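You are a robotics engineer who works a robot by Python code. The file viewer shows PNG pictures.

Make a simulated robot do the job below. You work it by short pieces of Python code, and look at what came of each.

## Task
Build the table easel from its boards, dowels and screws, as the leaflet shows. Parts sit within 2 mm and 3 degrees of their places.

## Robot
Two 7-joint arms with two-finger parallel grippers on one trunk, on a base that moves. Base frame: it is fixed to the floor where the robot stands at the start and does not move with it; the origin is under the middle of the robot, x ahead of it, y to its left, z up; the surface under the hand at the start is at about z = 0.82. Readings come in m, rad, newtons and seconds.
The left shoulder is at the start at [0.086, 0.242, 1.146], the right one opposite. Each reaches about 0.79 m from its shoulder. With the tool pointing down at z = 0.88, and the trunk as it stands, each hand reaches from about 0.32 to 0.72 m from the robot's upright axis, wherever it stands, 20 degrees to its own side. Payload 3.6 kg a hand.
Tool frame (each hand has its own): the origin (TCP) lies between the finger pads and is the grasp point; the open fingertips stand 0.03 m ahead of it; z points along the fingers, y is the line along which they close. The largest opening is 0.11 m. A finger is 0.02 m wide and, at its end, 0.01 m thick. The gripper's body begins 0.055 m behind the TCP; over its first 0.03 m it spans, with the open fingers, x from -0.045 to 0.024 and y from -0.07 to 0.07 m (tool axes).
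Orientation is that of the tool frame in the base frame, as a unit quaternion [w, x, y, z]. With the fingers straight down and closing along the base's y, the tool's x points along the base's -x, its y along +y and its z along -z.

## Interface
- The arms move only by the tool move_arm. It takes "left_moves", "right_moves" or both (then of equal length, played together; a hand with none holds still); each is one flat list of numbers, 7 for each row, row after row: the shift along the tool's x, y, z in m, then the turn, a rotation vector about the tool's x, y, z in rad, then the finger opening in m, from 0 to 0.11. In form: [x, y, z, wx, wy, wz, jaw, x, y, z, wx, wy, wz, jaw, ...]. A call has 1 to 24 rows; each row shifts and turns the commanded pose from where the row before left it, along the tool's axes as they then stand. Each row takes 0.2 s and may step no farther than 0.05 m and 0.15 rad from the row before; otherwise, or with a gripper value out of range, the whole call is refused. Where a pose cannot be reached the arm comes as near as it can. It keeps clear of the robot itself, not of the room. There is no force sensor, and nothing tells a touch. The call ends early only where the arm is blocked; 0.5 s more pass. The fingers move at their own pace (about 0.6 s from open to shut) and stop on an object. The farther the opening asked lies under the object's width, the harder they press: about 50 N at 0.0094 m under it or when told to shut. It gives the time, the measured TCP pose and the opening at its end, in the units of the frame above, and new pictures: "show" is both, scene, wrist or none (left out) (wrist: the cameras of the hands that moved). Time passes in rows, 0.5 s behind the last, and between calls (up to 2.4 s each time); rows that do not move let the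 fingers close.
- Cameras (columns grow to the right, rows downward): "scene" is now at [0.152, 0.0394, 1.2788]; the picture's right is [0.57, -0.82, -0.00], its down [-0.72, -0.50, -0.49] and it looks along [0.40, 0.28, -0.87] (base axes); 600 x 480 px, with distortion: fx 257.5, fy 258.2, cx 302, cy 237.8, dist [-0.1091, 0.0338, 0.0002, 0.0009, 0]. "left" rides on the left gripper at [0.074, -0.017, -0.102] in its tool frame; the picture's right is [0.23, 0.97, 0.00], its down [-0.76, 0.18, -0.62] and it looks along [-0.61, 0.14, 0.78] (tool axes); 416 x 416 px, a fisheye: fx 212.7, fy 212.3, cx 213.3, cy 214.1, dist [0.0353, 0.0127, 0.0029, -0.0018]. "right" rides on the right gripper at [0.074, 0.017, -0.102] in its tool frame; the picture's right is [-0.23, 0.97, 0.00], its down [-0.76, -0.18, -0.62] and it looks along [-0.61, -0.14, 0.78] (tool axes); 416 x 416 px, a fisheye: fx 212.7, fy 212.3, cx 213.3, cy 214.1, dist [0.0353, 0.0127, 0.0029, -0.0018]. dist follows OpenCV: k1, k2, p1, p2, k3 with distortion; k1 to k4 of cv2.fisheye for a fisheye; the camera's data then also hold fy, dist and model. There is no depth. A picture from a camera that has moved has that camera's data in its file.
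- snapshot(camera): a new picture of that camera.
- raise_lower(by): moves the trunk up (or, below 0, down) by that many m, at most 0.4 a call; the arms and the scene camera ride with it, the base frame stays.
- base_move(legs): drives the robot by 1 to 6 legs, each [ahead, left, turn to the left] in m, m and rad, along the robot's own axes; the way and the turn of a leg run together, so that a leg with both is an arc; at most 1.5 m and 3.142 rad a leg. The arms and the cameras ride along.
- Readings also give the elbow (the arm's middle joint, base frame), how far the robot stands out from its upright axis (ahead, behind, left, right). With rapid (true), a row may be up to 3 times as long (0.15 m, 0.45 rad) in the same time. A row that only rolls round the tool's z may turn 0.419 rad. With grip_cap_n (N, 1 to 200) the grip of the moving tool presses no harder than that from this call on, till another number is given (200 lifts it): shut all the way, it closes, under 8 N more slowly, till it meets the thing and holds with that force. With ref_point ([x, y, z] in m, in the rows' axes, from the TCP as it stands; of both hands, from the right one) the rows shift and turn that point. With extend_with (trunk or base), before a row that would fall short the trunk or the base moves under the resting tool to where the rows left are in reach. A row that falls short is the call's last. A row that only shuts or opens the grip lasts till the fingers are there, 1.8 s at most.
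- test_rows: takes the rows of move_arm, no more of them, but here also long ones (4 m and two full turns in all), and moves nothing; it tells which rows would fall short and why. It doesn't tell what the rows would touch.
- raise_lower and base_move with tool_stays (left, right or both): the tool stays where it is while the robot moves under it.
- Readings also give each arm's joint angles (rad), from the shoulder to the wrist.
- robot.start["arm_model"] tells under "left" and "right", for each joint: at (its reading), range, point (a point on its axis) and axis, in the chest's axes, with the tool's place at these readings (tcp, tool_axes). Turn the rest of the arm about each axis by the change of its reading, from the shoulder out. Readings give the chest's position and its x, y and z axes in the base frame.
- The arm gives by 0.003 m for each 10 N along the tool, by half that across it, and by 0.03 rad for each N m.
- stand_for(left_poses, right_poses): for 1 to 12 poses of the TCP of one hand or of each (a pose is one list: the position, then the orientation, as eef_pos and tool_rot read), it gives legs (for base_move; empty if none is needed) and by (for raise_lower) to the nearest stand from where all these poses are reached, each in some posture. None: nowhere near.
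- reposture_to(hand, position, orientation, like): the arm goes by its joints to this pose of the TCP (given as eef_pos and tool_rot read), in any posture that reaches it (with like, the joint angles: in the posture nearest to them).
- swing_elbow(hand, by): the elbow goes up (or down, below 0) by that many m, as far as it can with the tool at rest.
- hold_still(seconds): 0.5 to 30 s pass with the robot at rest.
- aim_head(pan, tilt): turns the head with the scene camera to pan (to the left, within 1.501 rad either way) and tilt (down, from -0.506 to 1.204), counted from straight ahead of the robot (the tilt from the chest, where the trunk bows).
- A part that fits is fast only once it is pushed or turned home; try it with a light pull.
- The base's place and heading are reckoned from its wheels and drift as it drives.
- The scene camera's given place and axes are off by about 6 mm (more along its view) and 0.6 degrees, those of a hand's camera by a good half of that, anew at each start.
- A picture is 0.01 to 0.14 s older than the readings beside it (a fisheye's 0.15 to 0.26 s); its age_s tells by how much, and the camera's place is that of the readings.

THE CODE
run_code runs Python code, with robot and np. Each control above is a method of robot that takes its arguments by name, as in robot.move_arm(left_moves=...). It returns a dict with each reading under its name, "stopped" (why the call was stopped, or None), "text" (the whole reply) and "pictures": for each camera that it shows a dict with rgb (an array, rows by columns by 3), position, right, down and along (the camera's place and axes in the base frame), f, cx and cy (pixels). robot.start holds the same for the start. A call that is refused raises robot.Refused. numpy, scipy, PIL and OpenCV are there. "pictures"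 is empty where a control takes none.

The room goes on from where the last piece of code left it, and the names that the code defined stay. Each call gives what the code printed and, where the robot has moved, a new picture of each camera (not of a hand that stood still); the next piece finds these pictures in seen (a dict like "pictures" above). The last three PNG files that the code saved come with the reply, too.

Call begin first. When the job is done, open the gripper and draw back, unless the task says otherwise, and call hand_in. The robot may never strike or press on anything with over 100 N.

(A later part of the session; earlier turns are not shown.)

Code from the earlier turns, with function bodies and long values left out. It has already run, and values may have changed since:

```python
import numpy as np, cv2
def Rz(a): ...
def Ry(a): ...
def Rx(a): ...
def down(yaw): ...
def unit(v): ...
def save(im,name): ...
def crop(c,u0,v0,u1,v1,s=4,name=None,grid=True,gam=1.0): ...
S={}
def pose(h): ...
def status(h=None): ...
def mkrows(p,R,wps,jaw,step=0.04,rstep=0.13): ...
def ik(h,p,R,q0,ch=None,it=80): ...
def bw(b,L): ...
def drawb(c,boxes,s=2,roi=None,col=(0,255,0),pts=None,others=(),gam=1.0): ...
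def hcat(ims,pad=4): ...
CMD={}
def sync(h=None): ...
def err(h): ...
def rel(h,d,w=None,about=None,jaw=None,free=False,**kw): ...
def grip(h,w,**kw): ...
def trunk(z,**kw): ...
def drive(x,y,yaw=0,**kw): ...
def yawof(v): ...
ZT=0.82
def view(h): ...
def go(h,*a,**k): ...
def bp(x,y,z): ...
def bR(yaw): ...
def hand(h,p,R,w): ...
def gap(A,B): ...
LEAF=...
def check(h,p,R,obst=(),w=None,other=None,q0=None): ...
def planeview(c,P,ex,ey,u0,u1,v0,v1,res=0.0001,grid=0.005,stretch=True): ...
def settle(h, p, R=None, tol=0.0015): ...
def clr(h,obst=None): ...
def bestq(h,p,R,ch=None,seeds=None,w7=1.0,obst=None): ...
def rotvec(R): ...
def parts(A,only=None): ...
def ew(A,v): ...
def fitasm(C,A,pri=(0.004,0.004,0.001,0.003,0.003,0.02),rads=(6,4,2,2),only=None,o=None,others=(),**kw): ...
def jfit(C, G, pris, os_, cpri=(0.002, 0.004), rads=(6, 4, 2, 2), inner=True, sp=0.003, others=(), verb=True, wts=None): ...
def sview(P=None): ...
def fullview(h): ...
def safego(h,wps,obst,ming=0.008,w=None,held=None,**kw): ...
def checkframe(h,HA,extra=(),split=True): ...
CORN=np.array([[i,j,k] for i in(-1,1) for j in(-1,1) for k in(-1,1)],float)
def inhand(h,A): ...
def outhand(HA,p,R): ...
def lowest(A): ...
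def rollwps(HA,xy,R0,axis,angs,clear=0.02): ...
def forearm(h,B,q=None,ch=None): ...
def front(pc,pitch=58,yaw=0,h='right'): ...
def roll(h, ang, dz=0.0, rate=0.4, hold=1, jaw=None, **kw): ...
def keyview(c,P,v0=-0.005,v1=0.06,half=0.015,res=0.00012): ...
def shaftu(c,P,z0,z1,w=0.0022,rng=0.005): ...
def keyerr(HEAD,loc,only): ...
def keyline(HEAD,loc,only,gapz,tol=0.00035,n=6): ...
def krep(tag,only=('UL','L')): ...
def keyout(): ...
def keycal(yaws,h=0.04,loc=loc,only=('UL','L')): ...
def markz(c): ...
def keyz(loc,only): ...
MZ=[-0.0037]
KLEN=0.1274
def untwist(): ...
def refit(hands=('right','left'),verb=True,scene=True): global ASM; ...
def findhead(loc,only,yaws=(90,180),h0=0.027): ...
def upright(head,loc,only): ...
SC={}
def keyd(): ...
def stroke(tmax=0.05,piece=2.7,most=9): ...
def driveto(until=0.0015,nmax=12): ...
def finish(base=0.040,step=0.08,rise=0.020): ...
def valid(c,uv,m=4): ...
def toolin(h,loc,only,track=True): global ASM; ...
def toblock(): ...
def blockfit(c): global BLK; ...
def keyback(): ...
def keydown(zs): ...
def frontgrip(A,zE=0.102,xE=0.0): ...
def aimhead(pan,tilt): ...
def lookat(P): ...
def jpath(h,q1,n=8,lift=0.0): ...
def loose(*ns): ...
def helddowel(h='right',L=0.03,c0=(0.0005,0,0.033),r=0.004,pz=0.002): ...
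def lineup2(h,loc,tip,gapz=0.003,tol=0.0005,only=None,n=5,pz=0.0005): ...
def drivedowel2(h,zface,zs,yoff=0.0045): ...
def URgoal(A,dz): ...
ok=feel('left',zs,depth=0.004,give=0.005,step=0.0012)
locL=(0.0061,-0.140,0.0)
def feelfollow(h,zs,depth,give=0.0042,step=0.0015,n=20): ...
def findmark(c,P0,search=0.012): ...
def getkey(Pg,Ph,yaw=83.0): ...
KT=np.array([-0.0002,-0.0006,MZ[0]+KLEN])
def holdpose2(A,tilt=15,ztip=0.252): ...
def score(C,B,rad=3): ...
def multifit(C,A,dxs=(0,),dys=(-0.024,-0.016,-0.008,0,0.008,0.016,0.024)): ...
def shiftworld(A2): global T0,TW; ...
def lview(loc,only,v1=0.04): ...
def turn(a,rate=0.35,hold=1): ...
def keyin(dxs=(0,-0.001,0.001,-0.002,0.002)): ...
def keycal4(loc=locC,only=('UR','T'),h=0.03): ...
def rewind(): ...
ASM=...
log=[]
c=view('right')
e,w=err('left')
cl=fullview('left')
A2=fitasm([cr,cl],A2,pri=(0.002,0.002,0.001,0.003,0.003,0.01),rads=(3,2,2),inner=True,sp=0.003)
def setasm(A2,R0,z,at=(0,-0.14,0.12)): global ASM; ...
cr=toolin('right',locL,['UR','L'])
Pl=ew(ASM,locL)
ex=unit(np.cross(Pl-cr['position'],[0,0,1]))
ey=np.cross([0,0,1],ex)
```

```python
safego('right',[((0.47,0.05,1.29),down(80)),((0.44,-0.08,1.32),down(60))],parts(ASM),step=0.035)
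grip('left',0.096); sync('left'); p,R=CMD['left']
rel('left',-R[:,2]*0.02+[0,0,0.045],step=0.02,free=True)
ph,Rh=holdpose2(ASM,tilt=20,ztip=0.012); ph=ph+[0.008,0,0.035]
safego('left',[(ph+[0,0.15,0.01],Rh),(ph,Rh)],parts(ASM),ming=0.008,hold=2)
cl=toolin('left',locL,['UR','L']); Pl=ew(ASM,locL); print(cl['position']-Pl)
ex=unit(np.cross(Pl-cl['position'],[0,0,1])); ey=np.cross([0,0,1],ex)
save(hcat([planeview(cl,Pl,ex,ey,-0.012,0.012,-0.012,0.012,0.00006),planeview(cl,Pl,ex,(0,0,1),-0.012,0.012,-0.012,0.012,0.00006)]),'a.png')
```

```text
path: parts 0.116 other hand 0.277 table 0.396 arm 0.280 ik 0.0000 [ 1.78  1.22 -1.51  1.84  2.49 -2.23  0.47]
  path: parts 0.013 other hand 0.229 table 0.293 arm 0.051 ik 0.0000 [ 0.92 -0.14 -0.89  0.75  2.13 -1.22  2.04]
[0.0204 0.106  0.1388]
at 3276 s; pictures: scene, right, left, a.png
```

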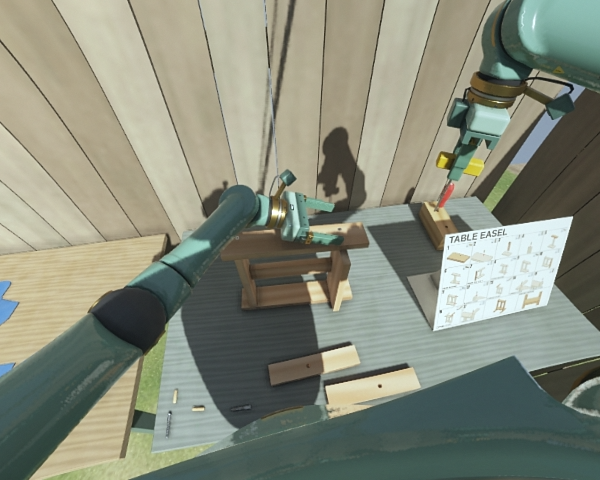

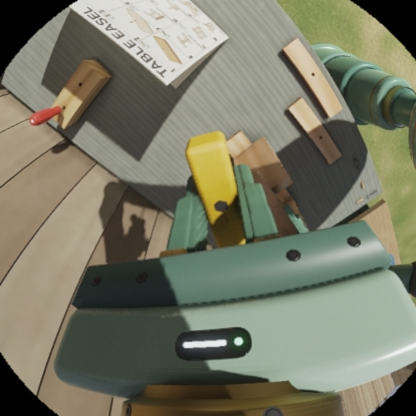

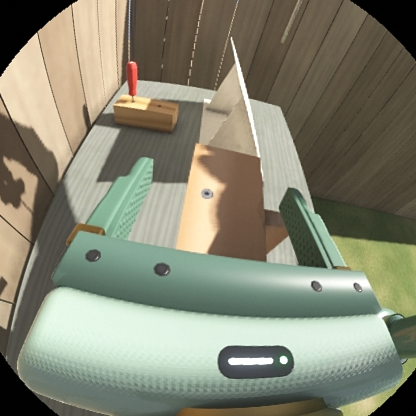

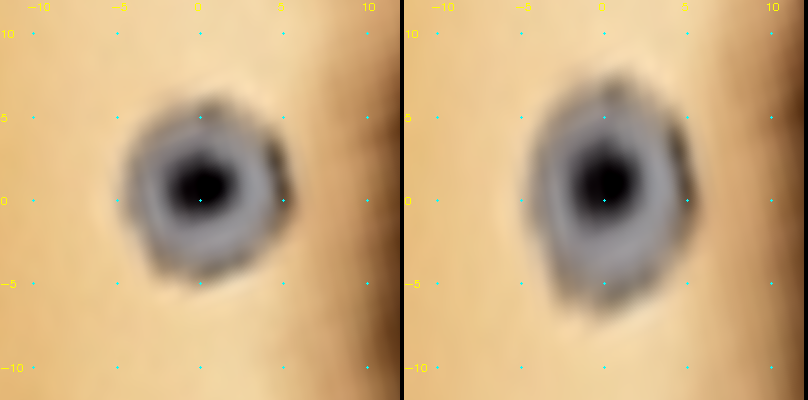

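```python
OB=parts(ASM)+loose()
for yaw in (-10,-30,-50):
  for pitch in (75,85):
    pc=ew(ASM,locL)+[0,0,0.010]-Rz(yaw)[:,0]*0.135
    p,R=front(pc,pitch,yaw,'left'); q=bestq('left',p,R,seeds=10); print(yaw,pitch,p.round(3))
    if q is not None: check('left',p,R,OB,0.10,q0=q)
status('left')
```

```text
-10 75 [0.496 0.116 1.155]
 left q [ 0.94 -0.23 -1.6   1.27  0.05 -1.49  1.99] err 0.0001 other hand 0.142 table 0.250 leaflet 0.227 arm 0.318 parts 0.030 arm 0.115
-10 85 [0.486 0.118 1.175]
 left q [ 0.87 -0.21 -1.58  1.3  -0.19 -1.51  2.03] err 0.0001 other hand 0.138 table 0.246 leaflet 0.232 arm 0.323 parts 0.028 arm 0.116
-30 75 [0.503 0.12  1.155]
 left q [ 0.97 -0.04 -1.56  1.41 -0.06 -1.    1.7 ] err 0.0000 other hand 0.163 table 0.250 leaflet 0.230 arm 0.365 parts 0.038 arm 0.109
-30 85 [0.495 0.125 1.175]
 left q [ 1.06 -0.02 -1.73  1.45 -0.25 -1.1   2.04] err 0.0002 other hand 0.167 table 0.246 leaflet 0.239 arm 0.373 parts 0.037 arm 0.112
-50 75 [0.512 0.121 1.155]
 left q [ 1.01  0.06 -1.52  1.36  0.   -0.43  1.28] err 0.0002 other hand 0.186 table 0.250 leaflet 0.236 arm 0.400 parts 0.018 arm 0.077
-50 85 [0.506 0.128 1.175]
 left q [ 0.87  0.09 -1.38  1.4  -0.42 -0.33  1.45] err 0.0000 other hand 0.174 table 0.246 leaflet 0.246 arm 0.410 parts 0.015 arm 0.073
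left p [0.5022 0.1356 1.1374] x [-0.015 -0.335  0.942] z [-0.04  -0.941 -0.335] w 0.096 q [ 0.92 -0.14 -0.89  0.76  2.12 -1.21  2.04] elb [0.2649 0.4627 1.2447]
t 3276.4 base [0.0044 0.2615 0.0901] chest [0.0115 0.2632 1.4199] stopped None
at 3276 s; pictures: none, as the robot has not moved
```

```python
pc=ew(ASM,locL)+[0,0,0.007]-Rz(-25)[:,0]*0.135; p,R=front(pc,80,-25,'left')
W=[((0.49,0.25,1.2),None),((0.44,0.28,1.21),down(-45)),((0.45,0.20,1.22),Rz(-25)@Ry(-40)@down(0)),(p+[-0.02,0.01,0.04],R),(p,R)]
safego('left',W,OB,ming=0.012,hold=2); status('left')
cl=toolin('left',locL,['UR','L']); print(SC['dev']*1e3); ims=[]
for lc in (locL,):
    Pl=ew(ASM,lc); print(cl['position']-Pl); ex=unit(np.cross(Pl-cl['position'],[0,0,1])); ims.append(planeview(cl,Pl,ex,(0,0,1),-0.02,0.02,-0.008,0.008,0.00004))
save(np.vstack(ims),'a.png')
```

```text
path: parts 0.022 other hand 0.154 table 0.245 arm 0.060 ik 0.0000 [ 0.83 -0.07 -1.45  1.41 -0.25 -1.07  1.69]
left p [0.4991 0.1205 1.164 ] x [-0.156  0.076 -0.985] z [ 0.894 -0.414 -0.174] w 0.096 q [ 0.84 -0.07 -1.46  1.41 -0.24 -1.07  1.7 ] elb [0.2419 0.4767 1.2114]
t 3285.4 base [0.0044 0.2615 0.0901] chest [0.0114 0.2632 1.4203] stopped None
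[-2.2414  0.8694 -0.1342]
[-0.1177  0.0521  0.0082]
at 3285 s; pictures: scene, left, a.png
```

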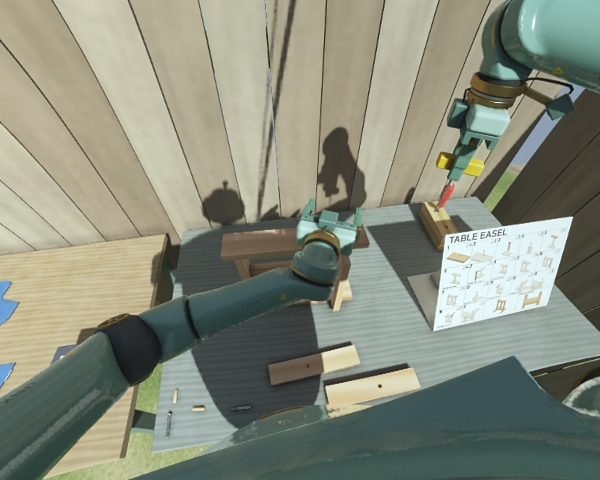

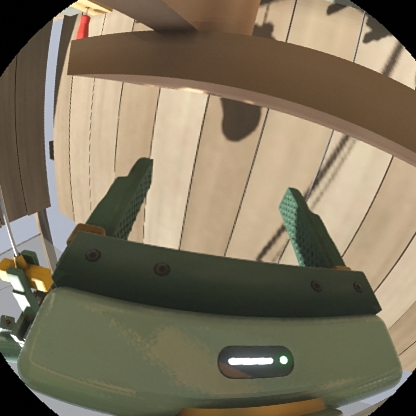

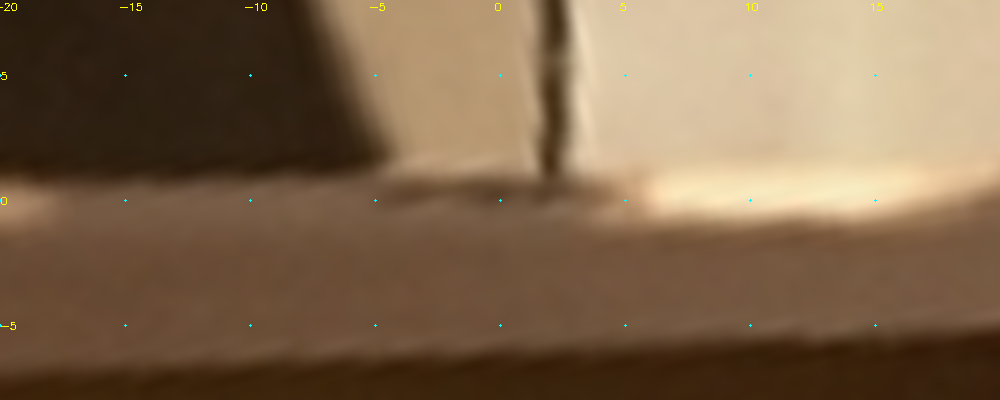

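```python
rel('left',(0,-0.012,-0.008),hold=3)
cl=toolin('left',locL,['UR','L']); Pl=ew(ASM,locL); print(cl['position']-Pl); ex=unit(np.cross(Pl-cl['position'],[0,0,1]))
im=planeview(cl,Pl,ex,(0,0,1),-0.02,0.02,-0.005,0.005,0.00004); save(im,'a.png')
pv=planeview(cl,Pl,ex,(0,0,1),-0.02,0.02,-0.004,0.004,0.0001,0,False).astype(float).mean(2)
out=[]
for u in range(-18,19,2):
    col=pv[:,int((u+20)*10)-5:int((u+20)*10)+5].mean(1); top=col[8:16].mean(); bot=col[-16:-8].mean(); out.append('%d:%.2f'%(u,-4+((col-top)/(bot-top)).sum()*0.1))
print(' '.join(out))
```

```text
[-0.1175  0.0401  0.0002]
-18:9.48 -16:7.47 -14:12.68 -12:12.22 -10:6.24 -8:8.25 -6:33.90 -4:-53.33 -2:-29.13 0:-2.20 2:0.16 4:-0.05 6:-0.05 8:-0.16 10:-0.45 12:-0.08 14:-0.09 16:-0.06 18:-0.14
at 3286 s; pictures: scene, left, a.png
```

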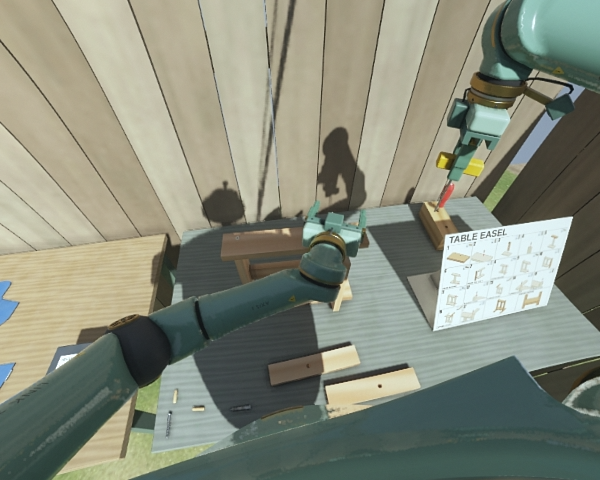

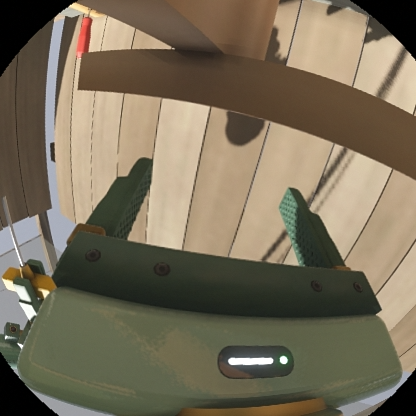

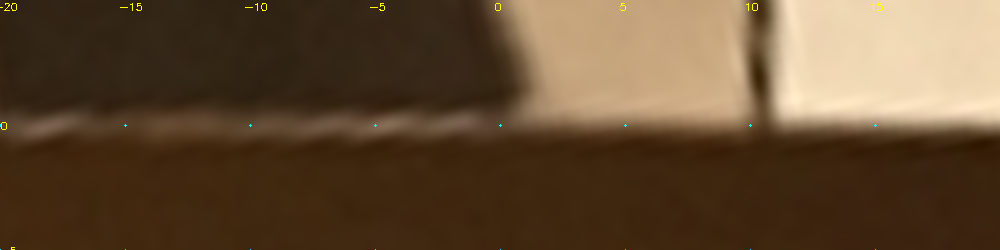

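```python
p,R=CMD['left']
W=[(p+[-0.02,0.01,0.05],R),((0.45,0.20,1.22),Rz(-25)@Ry(-40)@down(0),0.022),((0.40,0.33,1.22),down(-30)),((0.31,0.47,1.22),down(0))]
safego('left',W,OB,ming=0.010,hold=1)
toblock(); status()
KT[:2]=[0.0,-0.0006]; MZ[0]=-0.0005; KT[2]=MZ[0]+KLEN
zs=keyback(); print(zs); c=view('right'); save(crop(c,110,60,330,280,3,gam=0.8),'a.png')
```

```text
path: parts 0.037 other hand 0.142 table 0.255 arm 0.126 ik 0.0000 [ 1.13  0.79 -1.09  2.28  2.33 -2.41  2.22]
left p [0.0646 0.2112 1.2485] x [-0.702 -0.712  0.003] z [-0.001 -0.002 -1.   ] w 0.0227 q [ 1.67  0.86 -1.7   2.28  2.12 -1.79  1.89] elb [-0.1974  0.3337  1.4647]
right p [0.4388 0.0031 1.3297] x [-0.081 -0.997  0.002] z [ 0.001 -0.002 -1.   ] w 0.0211 q [ 1.88  0.93 -1.71  1.97  2.4  -1.94  1.05] elb [ 0.5088 -0.2798  1.5106]
t 3299.2 base [-0.0025 -0.1529  0.8821] chest [ 0.0019 -0.1477  1.4496] stopped None
  path: parts 0.049 other hand 0.306 table 0.118 arm 0.185 ik 0.0001 [ 1.98  1.72 -2.54  1.47  1.89 -1.17 -0.47]
  right arm clear 0.186 [ 1.91  1.69 -2.51  1.45  1.91 -1.12 -0.5 ] [ 0.433 -0.495  1.424]
mark 2.6228318279310354 0.5228689312934875
  fit n 169/172 med 0.18 in 0.87 e [-1.4  0.7 -0.2  0.6  0.3  3.2] sd [0.2 0.1 0.4 1.8 2.  2.3]
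[ -3.4987   0.5327 -52.1794]
  fit n 167/167 med 0.16 in 0.89 e [ 0.5 -2.4  0.4  0.8 -0.4  0.4] sd [0.2 0.1 0.4 1.7 2.  2. ]
[ 1.0579 -0.5242 -5.7459]
  depth/give -2.8/-0.8 -1.0/-0.6 1.6/-1.2 2.8/-0.4 5.9/-1.5 7.1/-0.7 9.9/-1.5
1.0180541099430664
at 3310 s; pictures: scene, right, left, a.png
```

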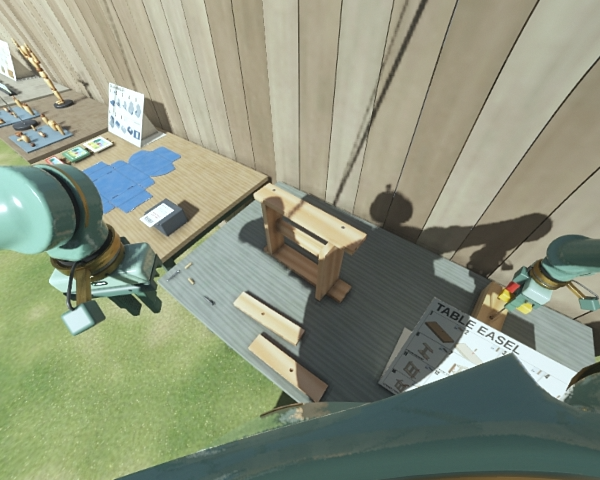

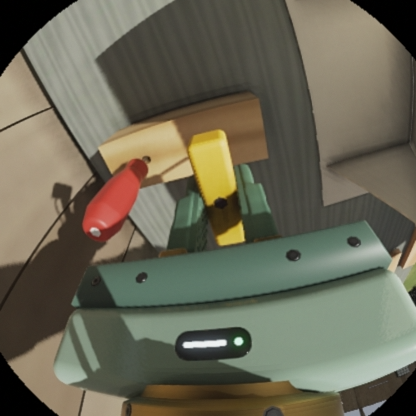

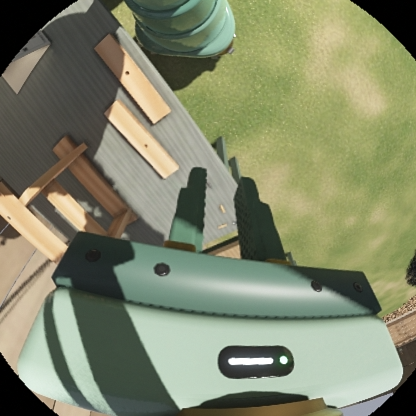

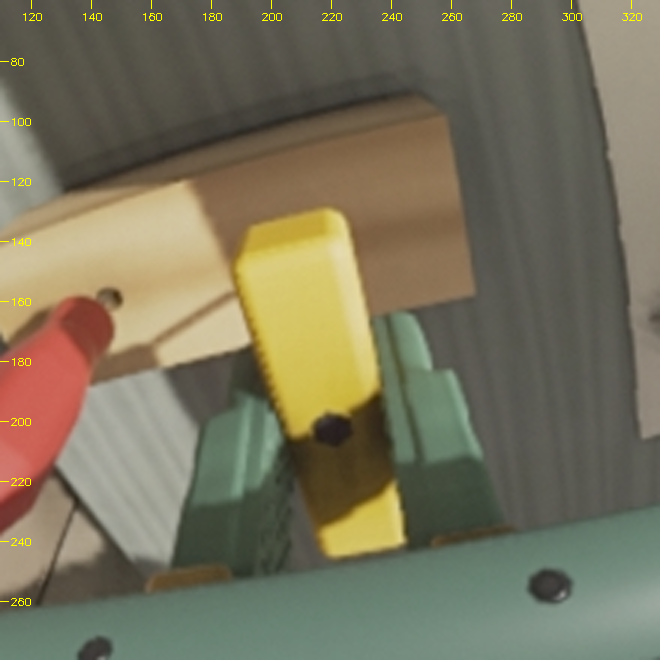

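```python
keydown(zs)
go('right',[(bp(0.33,-0.30,1.33),bR(30))],step=0.035); clr('right')
drive(-0.12,0.15,-15); status()
cs=sview((0.45,0.2,0.9)); save(drawb(cs,parts(ASM)+loose(),2,(100,100,500,420),gam=0.8),'b.png')
```

```text
[-0.4036 -1.6837  0.2459]
  depth/give 57.9/-0.9 59.5/-0.5 62.8/-1.8 63.5/-0.5 63.6/1.4 63.7/3.3
  right arm clear 0.288 [ 1.37  1.22 -1.27  2.17  2.29 -2.09  1.14] [ 0.5   -0.366  1.431]
  right arm clear 0.308 [ 1.54  1.22 -1.28  2.24  2.51 -2.22  1.29] [ 0.505 -0.366  1.456]
left p [0.2393 0.2463 1.2475] x [-0.942  0.336  0.002] z [-0.003 -0.001 -1.   ] w 0.0227 q [ 1.66  0.86 -1.71  2.28  2.11 -1.78  1.89] elb [0.2408 0.5343 1.467 ]
right p [ 0.1249 -0.22    1.3296] x [-0.963 -0.271 -0.006] z [ 0.006 -0.    -1.   ] w 0.0222 q [ 1.54  1.22 -1.28  2.23  2.51 -2.22  1.29] elb [-0.0992 -0.3947  1.4553]
t 3327.0 base [-0.1159  0.1533 -0.2499] chest [-0.112   0.1517  1.4533] stopped None
at 3328 s; pictures: scene, right, left, a.png, b.png
```

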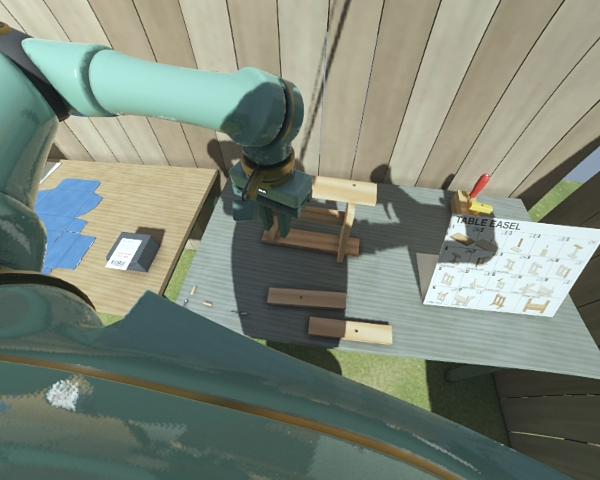

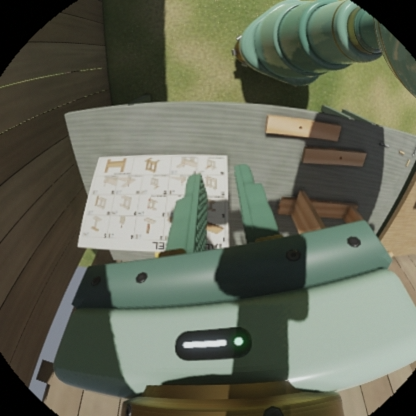

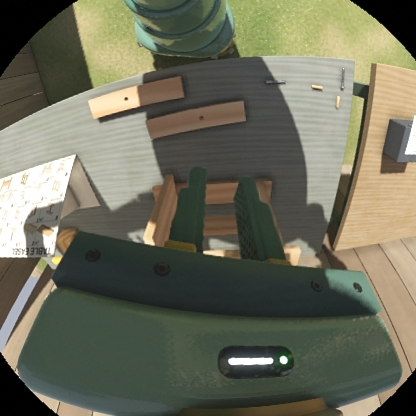

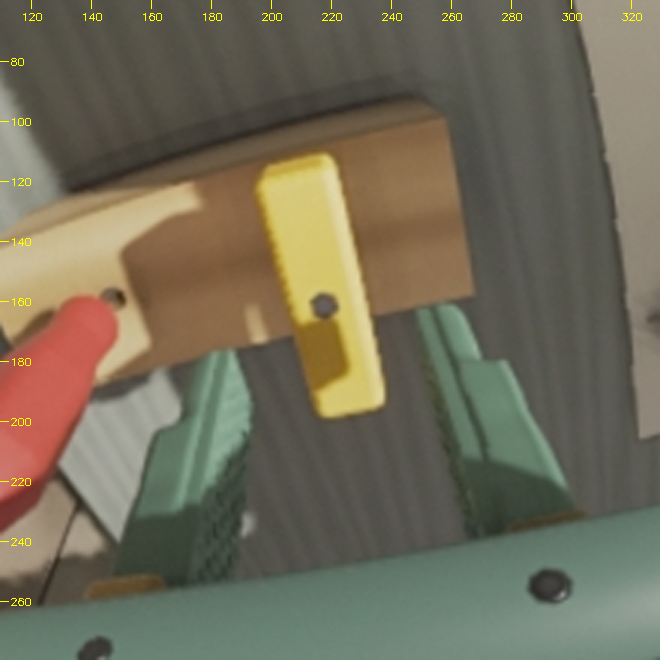

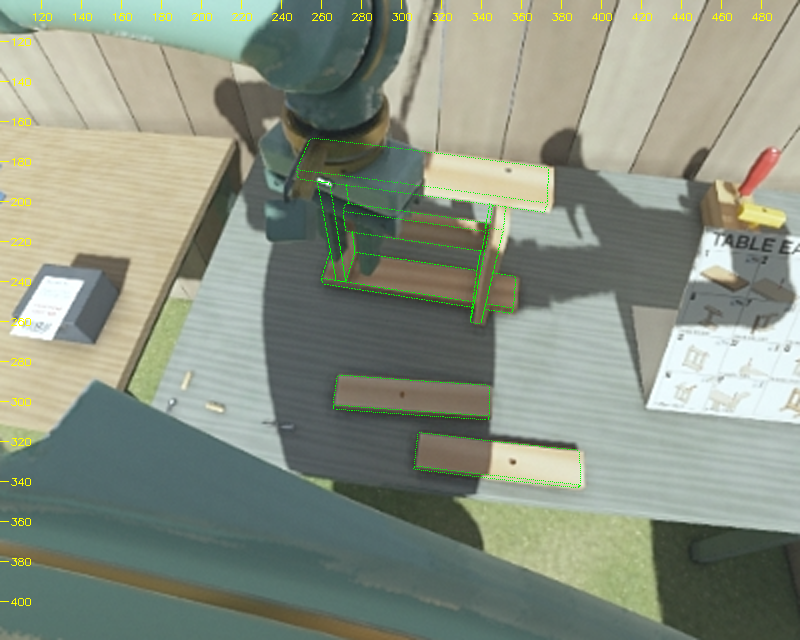

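```python
go('left',[((0.27,0.32,1.24),down(-10))])
trunk(1.25); OB=parts(ASM)+loose()
pg,Rg=frontgrip(ASM,zE=0.1045); P1=pg-Rg[:,2]*0.14+[0,0,0.01]
q1=check('left',P1,Rg,OB,0.075,q0=[0.8,0.6,-1.4,2.0,-0.2,-1.9,0.7])
W=jpath('left',q1,10,lift=0.01); W=[(np.array([min(p[0],0.34),p[1],p[2]]),R) for p,R in W[:-2]]+[((0.35,P1[1]+0.01,P1[2]+0.01),W[-2][1],0.075),(P1,Rg)]
safego('left',W,OB,ming=0.02,w=0.05,hold=2); status('left')
cl=fullview('left'); cs=sview((0.45,0.2,0.9))
A2=multifit([cl],ASM,dxs=(0,),dys=(-0.008,0,0.008)); shiftworld(A2)
cl=fullview('left'); save(drawb(cl,parts(ASM),2,(0,0,416,416),gam=0.8),'a.png')
```

```text
left q [ 0.68  0.66 -1.48  2.01 -0.29 -1.93  0.76] err 0.0001 other hand 0.367 table 0.092 leaflet 0.328 arm 0.365 parts 0.074 arm 0.089
  path: parts 0.074 other hand 0.356 table 0.092 arm 0.089 ik 0.0000 [ 1.26  0.53 -2.18  2.01  0.48 -2.54  1.55]
left p [0.3686 0.2068 0.9704] x [ 0.049  0.999 -0.005] z [ 0.999 -0.049  0.   ] w 0.0754 q [ 1.21  0.56 -2.11  2.02  0.38 -2.49  1.46] elb [0.2647 0.452  1.113 ]
t 3337.4 base [-0.1159  0.1533 -0.2499] chest [-0.0834  0.1443  1.2503] stopped None
  multifit 0.85(-3,-2) 0.84(-3,-2) 0.65(-3,4)
  world moved [3.2 2.2] turn -3.9
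at 3339 s; pictures: scene, right, left, a.png
```

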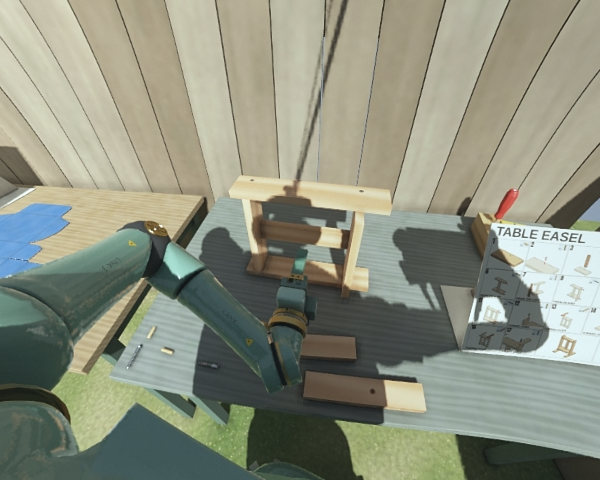

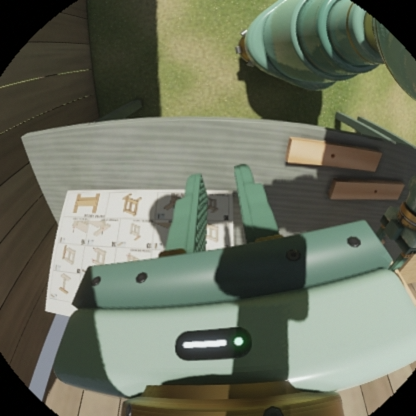

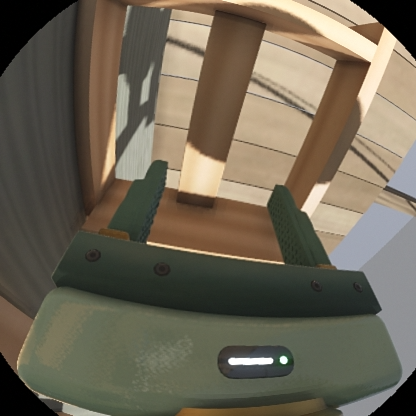

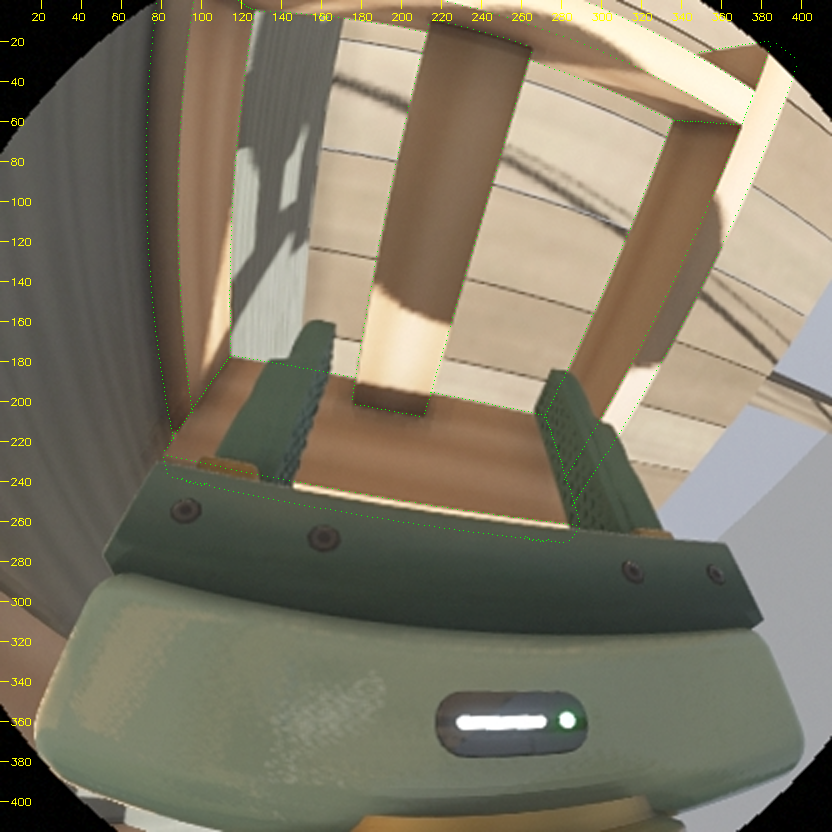

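```python
pg,Rg=frontgrip(ASM,zE=0.1045)
go('left',[(pg-Rg[:,2]*0.06,Rg)],step=0.025,hold=2)
cl=fullview('left'); A2=fitasm([cl],ASM,pri=(0.004,0.004,0.001,0.002,0.002,0.01),rads=(6,4,2,2),inner=True); dd=ew(A2,(0,0,0.1045))-pg; print(dd*1e3)
pg=pg+dd*[1,1,0.5]; ASM['p']=ASM['p']+dd*[1,1,0]
HA=dict(p=(ASM['p']-pg)@Rg,R=Rg.T@ASM['R'],has=ASM['has'])
WR=rollwps(HA,pg[:2],Rg,Rg[:,2],np.arange(0,-91,-15),0.005)
rr,_=mkrows(*CMD['left'],[(pg,Rg)]+WR,0.075,0.2,0.6)
print(robot.test_rows(left_moves=[float(x) for x in sum(rr,[])])['text'])
q=np.array(S['left_joint angles']); print(q)
for p,R in WR:
    q,e=ik('left',p,R,q); B=parts(outhand(HA,p,R)); print(p.round(3),q.round(2),'%.4f'%e,'forearm %.3f'%forearm('left',B,q),'loose %.3f'%gap(B,loose()+LEAF),'hand-table %.3f'%(min(bw(b,CORN)[:,2].min() for b in hand('left',p,R,0.05))-ZT))
```

```text
fit n 272/287 med 0.12 in 0.92 e [-1.1  0.7 -0.3 -2.8 -2.6 -5.2] sd [0.1 0.2 0.1 1.  0.9 2.3]
[-1.1222  0.6412 -0.2041]
every row is in reach
[ 1.365  0.489 -2.208  1.791  0.354 -2.169  1.421]
[0.507 0.201 0.965] [ 1.47  0.43 -2.29  1.62  0.33 -1.92  1.39] 0.0001 forearm 0.091 loose 0.109 hand-table 0.087
[0.507 0.201 1.006] [ 1.51  0.52 -2.19  1.74  0.32 -1.92  1.53] 0.0000 forearm 0.091 loose 0.131 hand-table 0.111
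[0.507 0.201 1.035] [ 1.52  0.58 -2.1   1.81  0.3  -1.9   1.68] 0.0000 forearm 0.091 loose 0.148 hand-table 0.118
[0.507 0.201 1.049] [ 1.49  0.62 -2.01  1.84  0.27 -1.88  1.85] 0.0000 forearm 0.091 loose 0.157 hand-table 0.118
[0.507 0.201 1.048] [ 1.43  0.64 -1.93  1.84  0.22 -1.85  2.05] 0.0000 forearm 0.091 loose 0.158 hand-table 0.110
[0.507 0.201 1.032] [ 1.34  0.64 -1.87  1.8   0.14 -1.82  2.28] 0.0000 forearm 0.087 loose 0.152 hand-table 0.095
[0.507 0.201 1.002] [ 1.24  0.62 -1.82  1.72  0.05 -1.77  2.53] 0.0000 forearm 0.075 loose 0.148 hand-table 0.063
at 3340 s; pictures: scene, left
```

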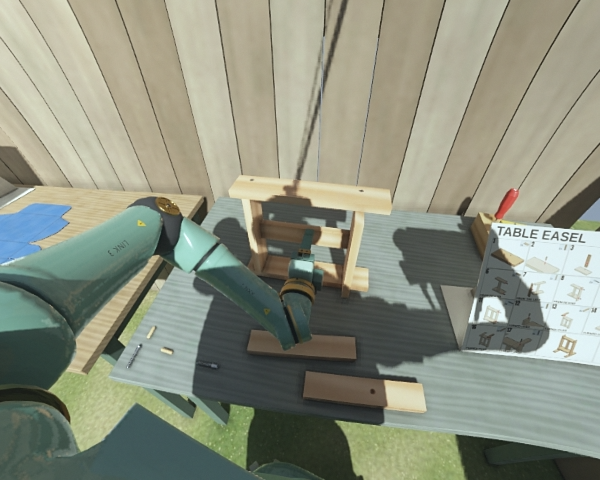

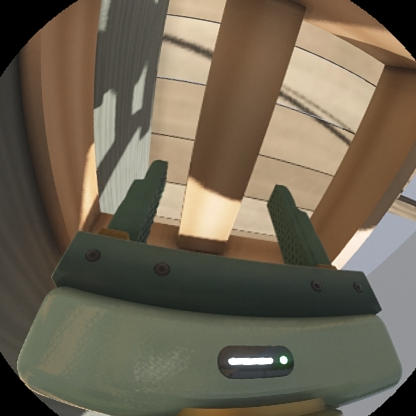

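```python
go('left',[(pg,Rg)],step=0.02,hold=2); settle('left',pg,Rg,tol=0.001)
print(grip('left',0.0), err('left'))
HA=inhand('left',ASM)
rel('left',(0,0,0.006),step=0.003,hold=3); print(err('left'),S['left_width'])
A2=checkframe('left',HA); print(lowest(A2))
```

```text
0.0495 (array([-0.0007, -0.0002, -0.0005]), array([ 0.0008, -0.0012,  0.0001]))
(array([ 0.0002,  0.0006, -0.0035]), array([ 0.0004, -0.0031,  0.0021])) 0.0495
  jfit v0g0:137/0.13 v1g0:563/0.15
  frame turned [ 1. -4. -4.] moved [-0.2 -1.6  0.2]
  parts {'L': array([1., 3., 3.]), 'M': array([ 1.,  1., 18.]), 'T': array([ 1., -3.,  0.]), 'UL': array([-1., -0.,  1.]), 'UR': array([-1., -1., -2.])}
0.8227352024678309
at 3344 s; pictures: scene, left, b.png
```

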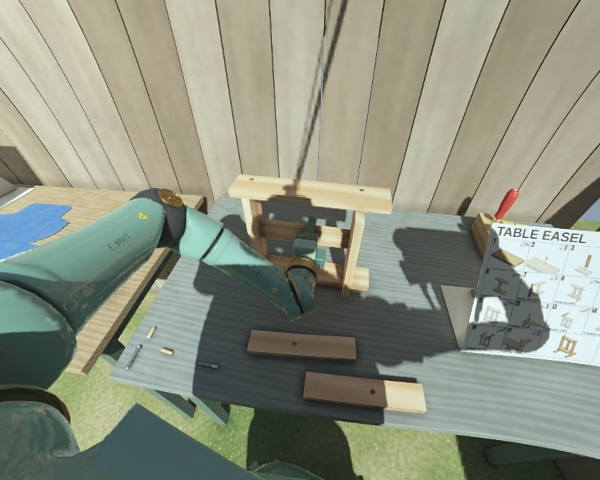

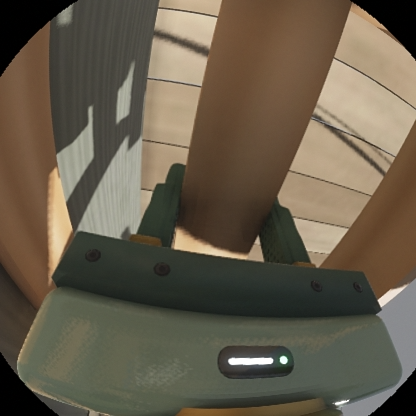

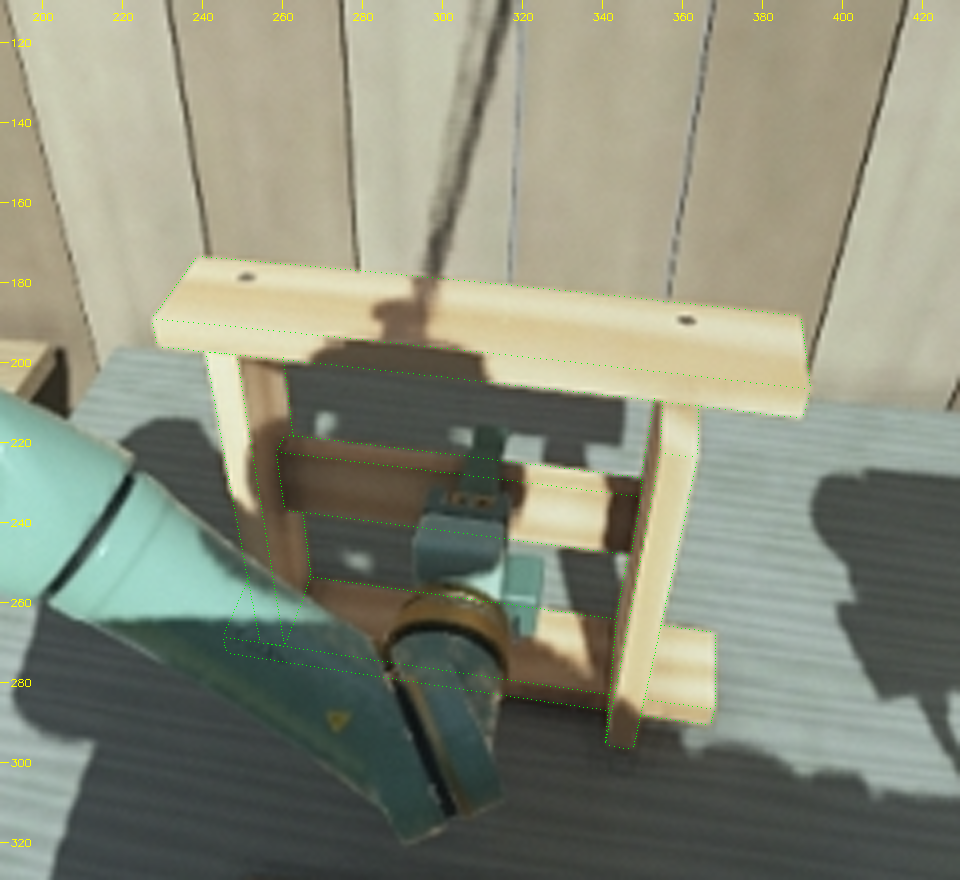

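```python
R0f=CMD['left'][1].copy(); xy=CMD['left'][0][:2].copy(); axf=np.r_[R0f[:2,2],0]
rel('left',(0,0,0.004),step=0.003,hold=2); A2=checkframe('left',HA,split=False); print(lowest(A2))
tw=abs((rotvec(A2['R']@outhand(HA,*pose('left'))['R'].T))[1])
if tw<0.03:
    WR=rollwps(HA,xy,R0f,axf,np.arange(-3,-91,-3),0.012)
    go('left',WR,step=0.015,rstep=0.06,hold=2,free=False); print(err('left'),S['left_width'])
    A2=checkframe('left',HA); print(lowest(A2),A2['R'])
```

```text
jfit v0g0:138/0.16 v1g0:574/0.16
  frame turned [ 1. -1. -2.] moved [-0.7 -1.6  1. ]
0.8293106820582639
(array([ 0.0009, -0.0002, -0.0005]), array([0.0011, 0.0056, 0.0049])) 0.0495
  jfit v0g0:137/0.11 v1g0:566/0.13
  frame turned [ 0.  1. 13.] moved [ 0.3 -0.2  1.4]
  parts {'L': array([-3., -3.,  4.]), 'M': array([-1., -3., -6.]), 'T': array([-1., -2., -1.]), 'UL': array([-1.,  3., -0.]), 'UR': array([2., 5., 3.])}
0.8328629160928636 [[ 0.9995 -0.0305 -0.0071]
 [-0.0305 -0.9995  0.0005]
 [-0.0071 -0.0003 -1.    ]]
at 3353 s; pictures: scene, left, b.png
```

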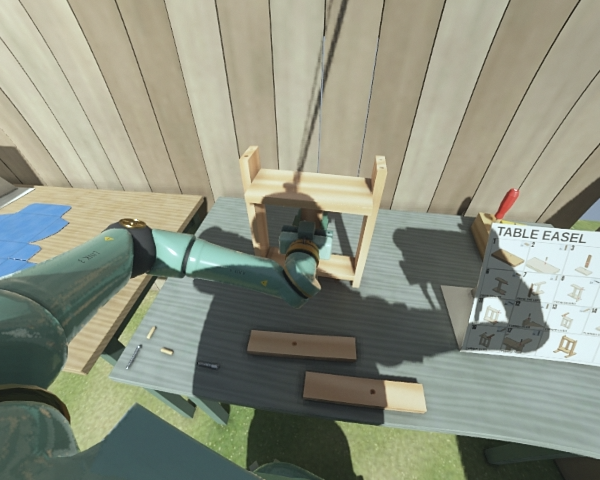

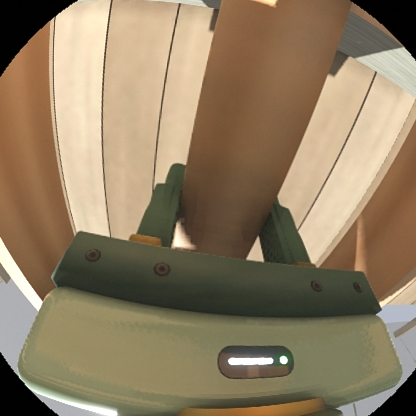

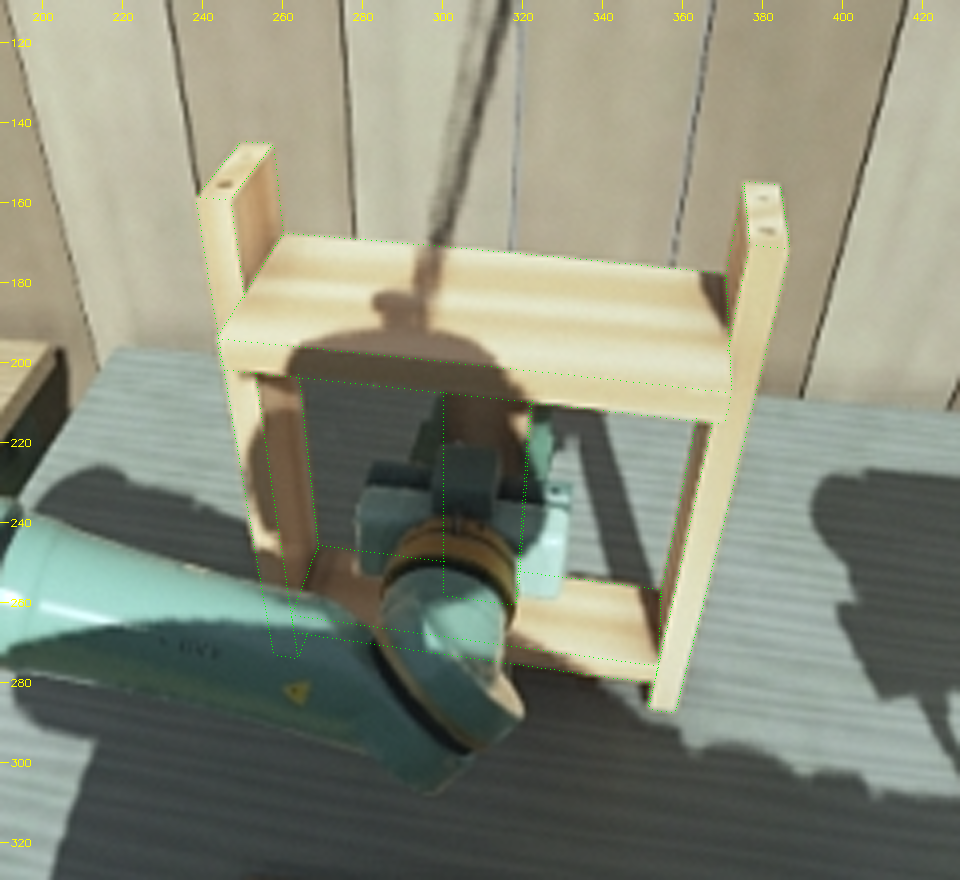

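```python
HA=inhand('left',A2); Rt=Rx(180); w=rotvec(Rt@A2['R'].T); print(w)
rel('left',(0,0,0),w=w*0.95,hold=2)
A3=outhand(HA,*pose('left')); print(rotvec(Rt@A3['R'].T),lowest(A3),pose('left')[0])
zT=pose('left')[0][2]-(lowest(A3)-ZT)
rel('left',(0,0,zT+0.003-pose('left')[0][2]),step=0.004,hold=1)
log=[]
for i in range(9):
    rel('left',(0,0,-0.001),hold=1); e,w=err('left'); log.append('%.1f/%.1f'%((pose('left')[0][2]-zT)*1e3,e[2]*1e3))
    if e[2]>0.0013: break
print(log,(w*1e3).round(0))
A2=checkframe('left',HA); print(lowest(A2),A2['R'],A2['p'])
```

```text
[-0.0004 -0.0071  0.0305]
[-0.0026  0.0048  0.003 ] 0.83189235403011 [0.5077 0.2028 1.008 ]
['3.7/0.6', '1.6/-0.5', '0.7/-0.4', '0.5/0.4', '0.5/1.4'] [2. 8. 3.]
  jfit v0g0:136/0.10 v1g0:554/0.13
  frame turned [ -2.  -4. -10.] moved [-0.  -0.5  1.4]
  parts {'L': array([-2., -3.,  0.]), 'M': array([-0., -2.,  4.]), 'T': array([ 1., -3.,  2.]), 'UL': array([-1.,  1.,  0.]), 'UR': array([1., 1., 2.])}
0.8222155244420022 [[ 0.9999 -0.0128  0.0009]
 [-0.0128 -0.9999 -0.0012]
 [ 0.0009  0.0012 -1.    ]] [0.5089 0.2011 1.1039]
at 3358 s; pictures: scene, left, b.png
```

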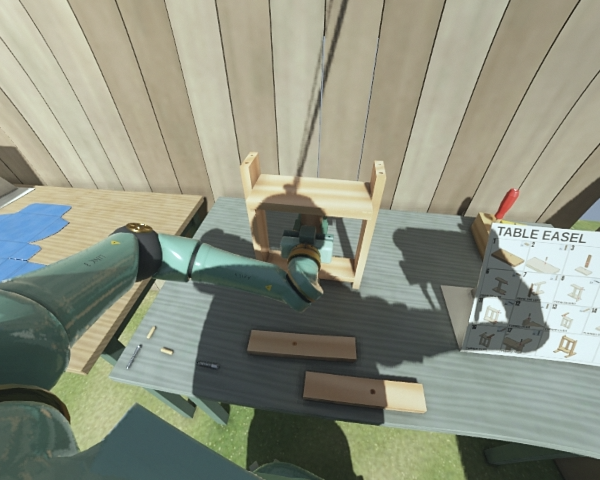

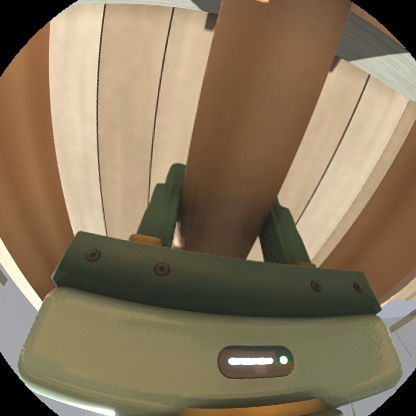

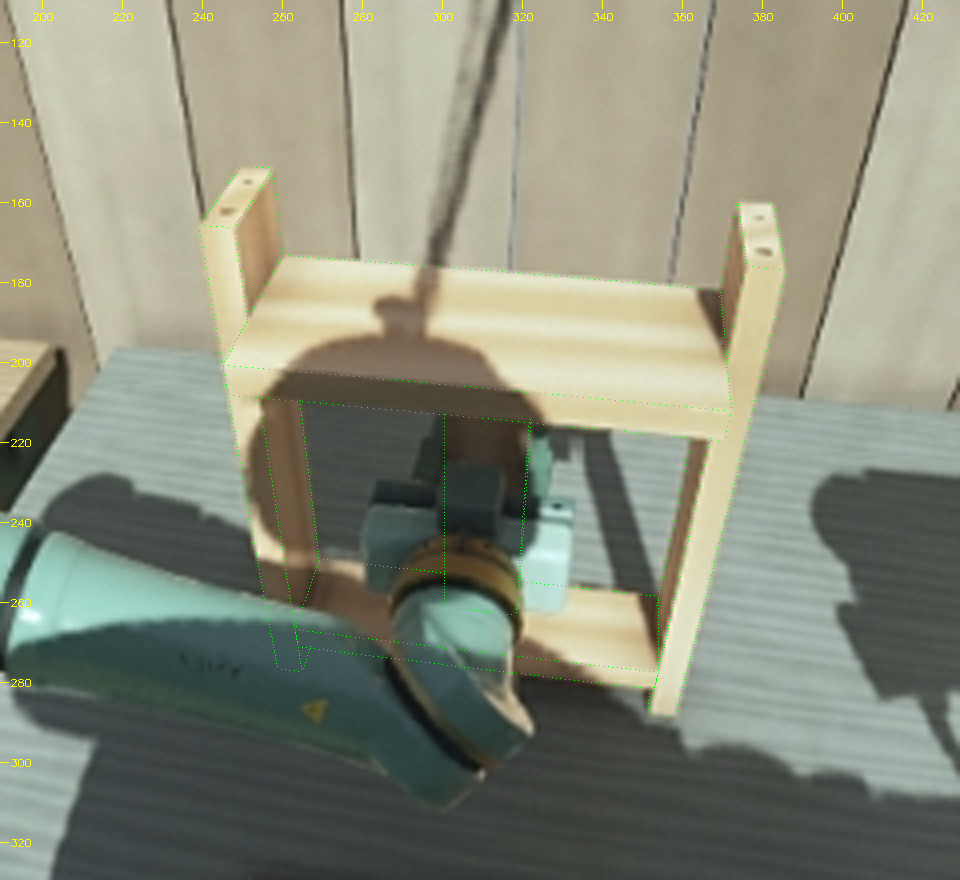

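```python
log=[]
for i in range(2):
    rel('left',(0,0,-0.001),hold=1); e,w=err('left'); log.append('%.1f/%.1f'%((pose('left')[0][2]-zT)*1e3,e[2]*1e3))
print(log)
if e[2]>0.002:
    rel('left',(0,0,e[2]-0.0008),hold=1); grip('left',0.075); sync('left')
    rel('left',(-0.07,0,0),step=0.02,hold=0); rel('left',(-0.08,0,0.0),step=0.03,hold=2,free=True)
    cl=fullview('left'); cs=sview()
    A2=fitasm([cl],A2,pri=(0.003,0.003,0.003,0.003,0.003,0.01),rads=(5,3,2,2),inner=True); print(A2['p'],lowest(A2))
    setasm(A2,Rx(180),ZT+0.2815,at=(0,0,0.1))
    G,C,cov=jfit([cl,cs],[[b] for b in parts(ASM)],[(0.002,0.002,0.002,0.02,0.02,0.02)]*5,[b['c'] for b in parts(ASM)],rads=(5,3,2,2))
    for n,g,b in zip(ASM['has'],G,parts(ASM)): print(n,((g[0]['c']-b['c'])@ASM['R']*1e3).round(1),(rotvec(ASM['R'].T@g[0]['R'])*1e3).round(0))
    save(drawb(C[0],[g[0] for g in G],2,(0,0,416,416)),'a.png'); status('left')
```

```text
['1.5/3.4', '1.5/4.4']
  fit n 531/578 med 0.11 in 0.93 e [ 0.8  0.6 -2.1 -0.7 -0.3 -0.3] sd [0.1 0.1 0.1 0.8 1.4 1.7]
[0.5097 0.2018 1.1018] 0.8199838346846589
 ASM [0.5098 0.2016 1.1015] yaw -0.75
  jfit v0g0:25/0.12 v0g1:150/0.09 v0g2:109/0.06 v0g3:195/0.06 v0g4:163/0.06 v1g0:134/0.12 v1g1:93/0.20 v1g2:103/0.08 v1g3:197/0.11 v1g4:172/0.09
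L [ 0.3 -0.2 -0.6] [-1. -5. -1.]
M [0.9 0.1 0. ] [-1. -2. -7.]
T [-0.2 -0.  -0. ] [-3. -3.  2.]
UL [-0.6 -0.1 -0.1] [-2.  3.  4.]
UR [-0.6  0.5 -0.3] [2. 4. 1.]
left p [0.3587 0.2024 0.9968] x [ 0.005 -0.002 -1.   ] z [ 1.    -0.012  0.005] w 0.0746 q [ 0.84  0.63 -1.64  2.11 -0.04 -2.24  2.48] elb [0.2141 0.4865 1.0463]
t 3363.2 base [-0.1129  0.1579 -0.2538] chest [-0.0808  0.1477  1.2489] stopped None
at 3363 s; pictures: scene, left, a.png
```

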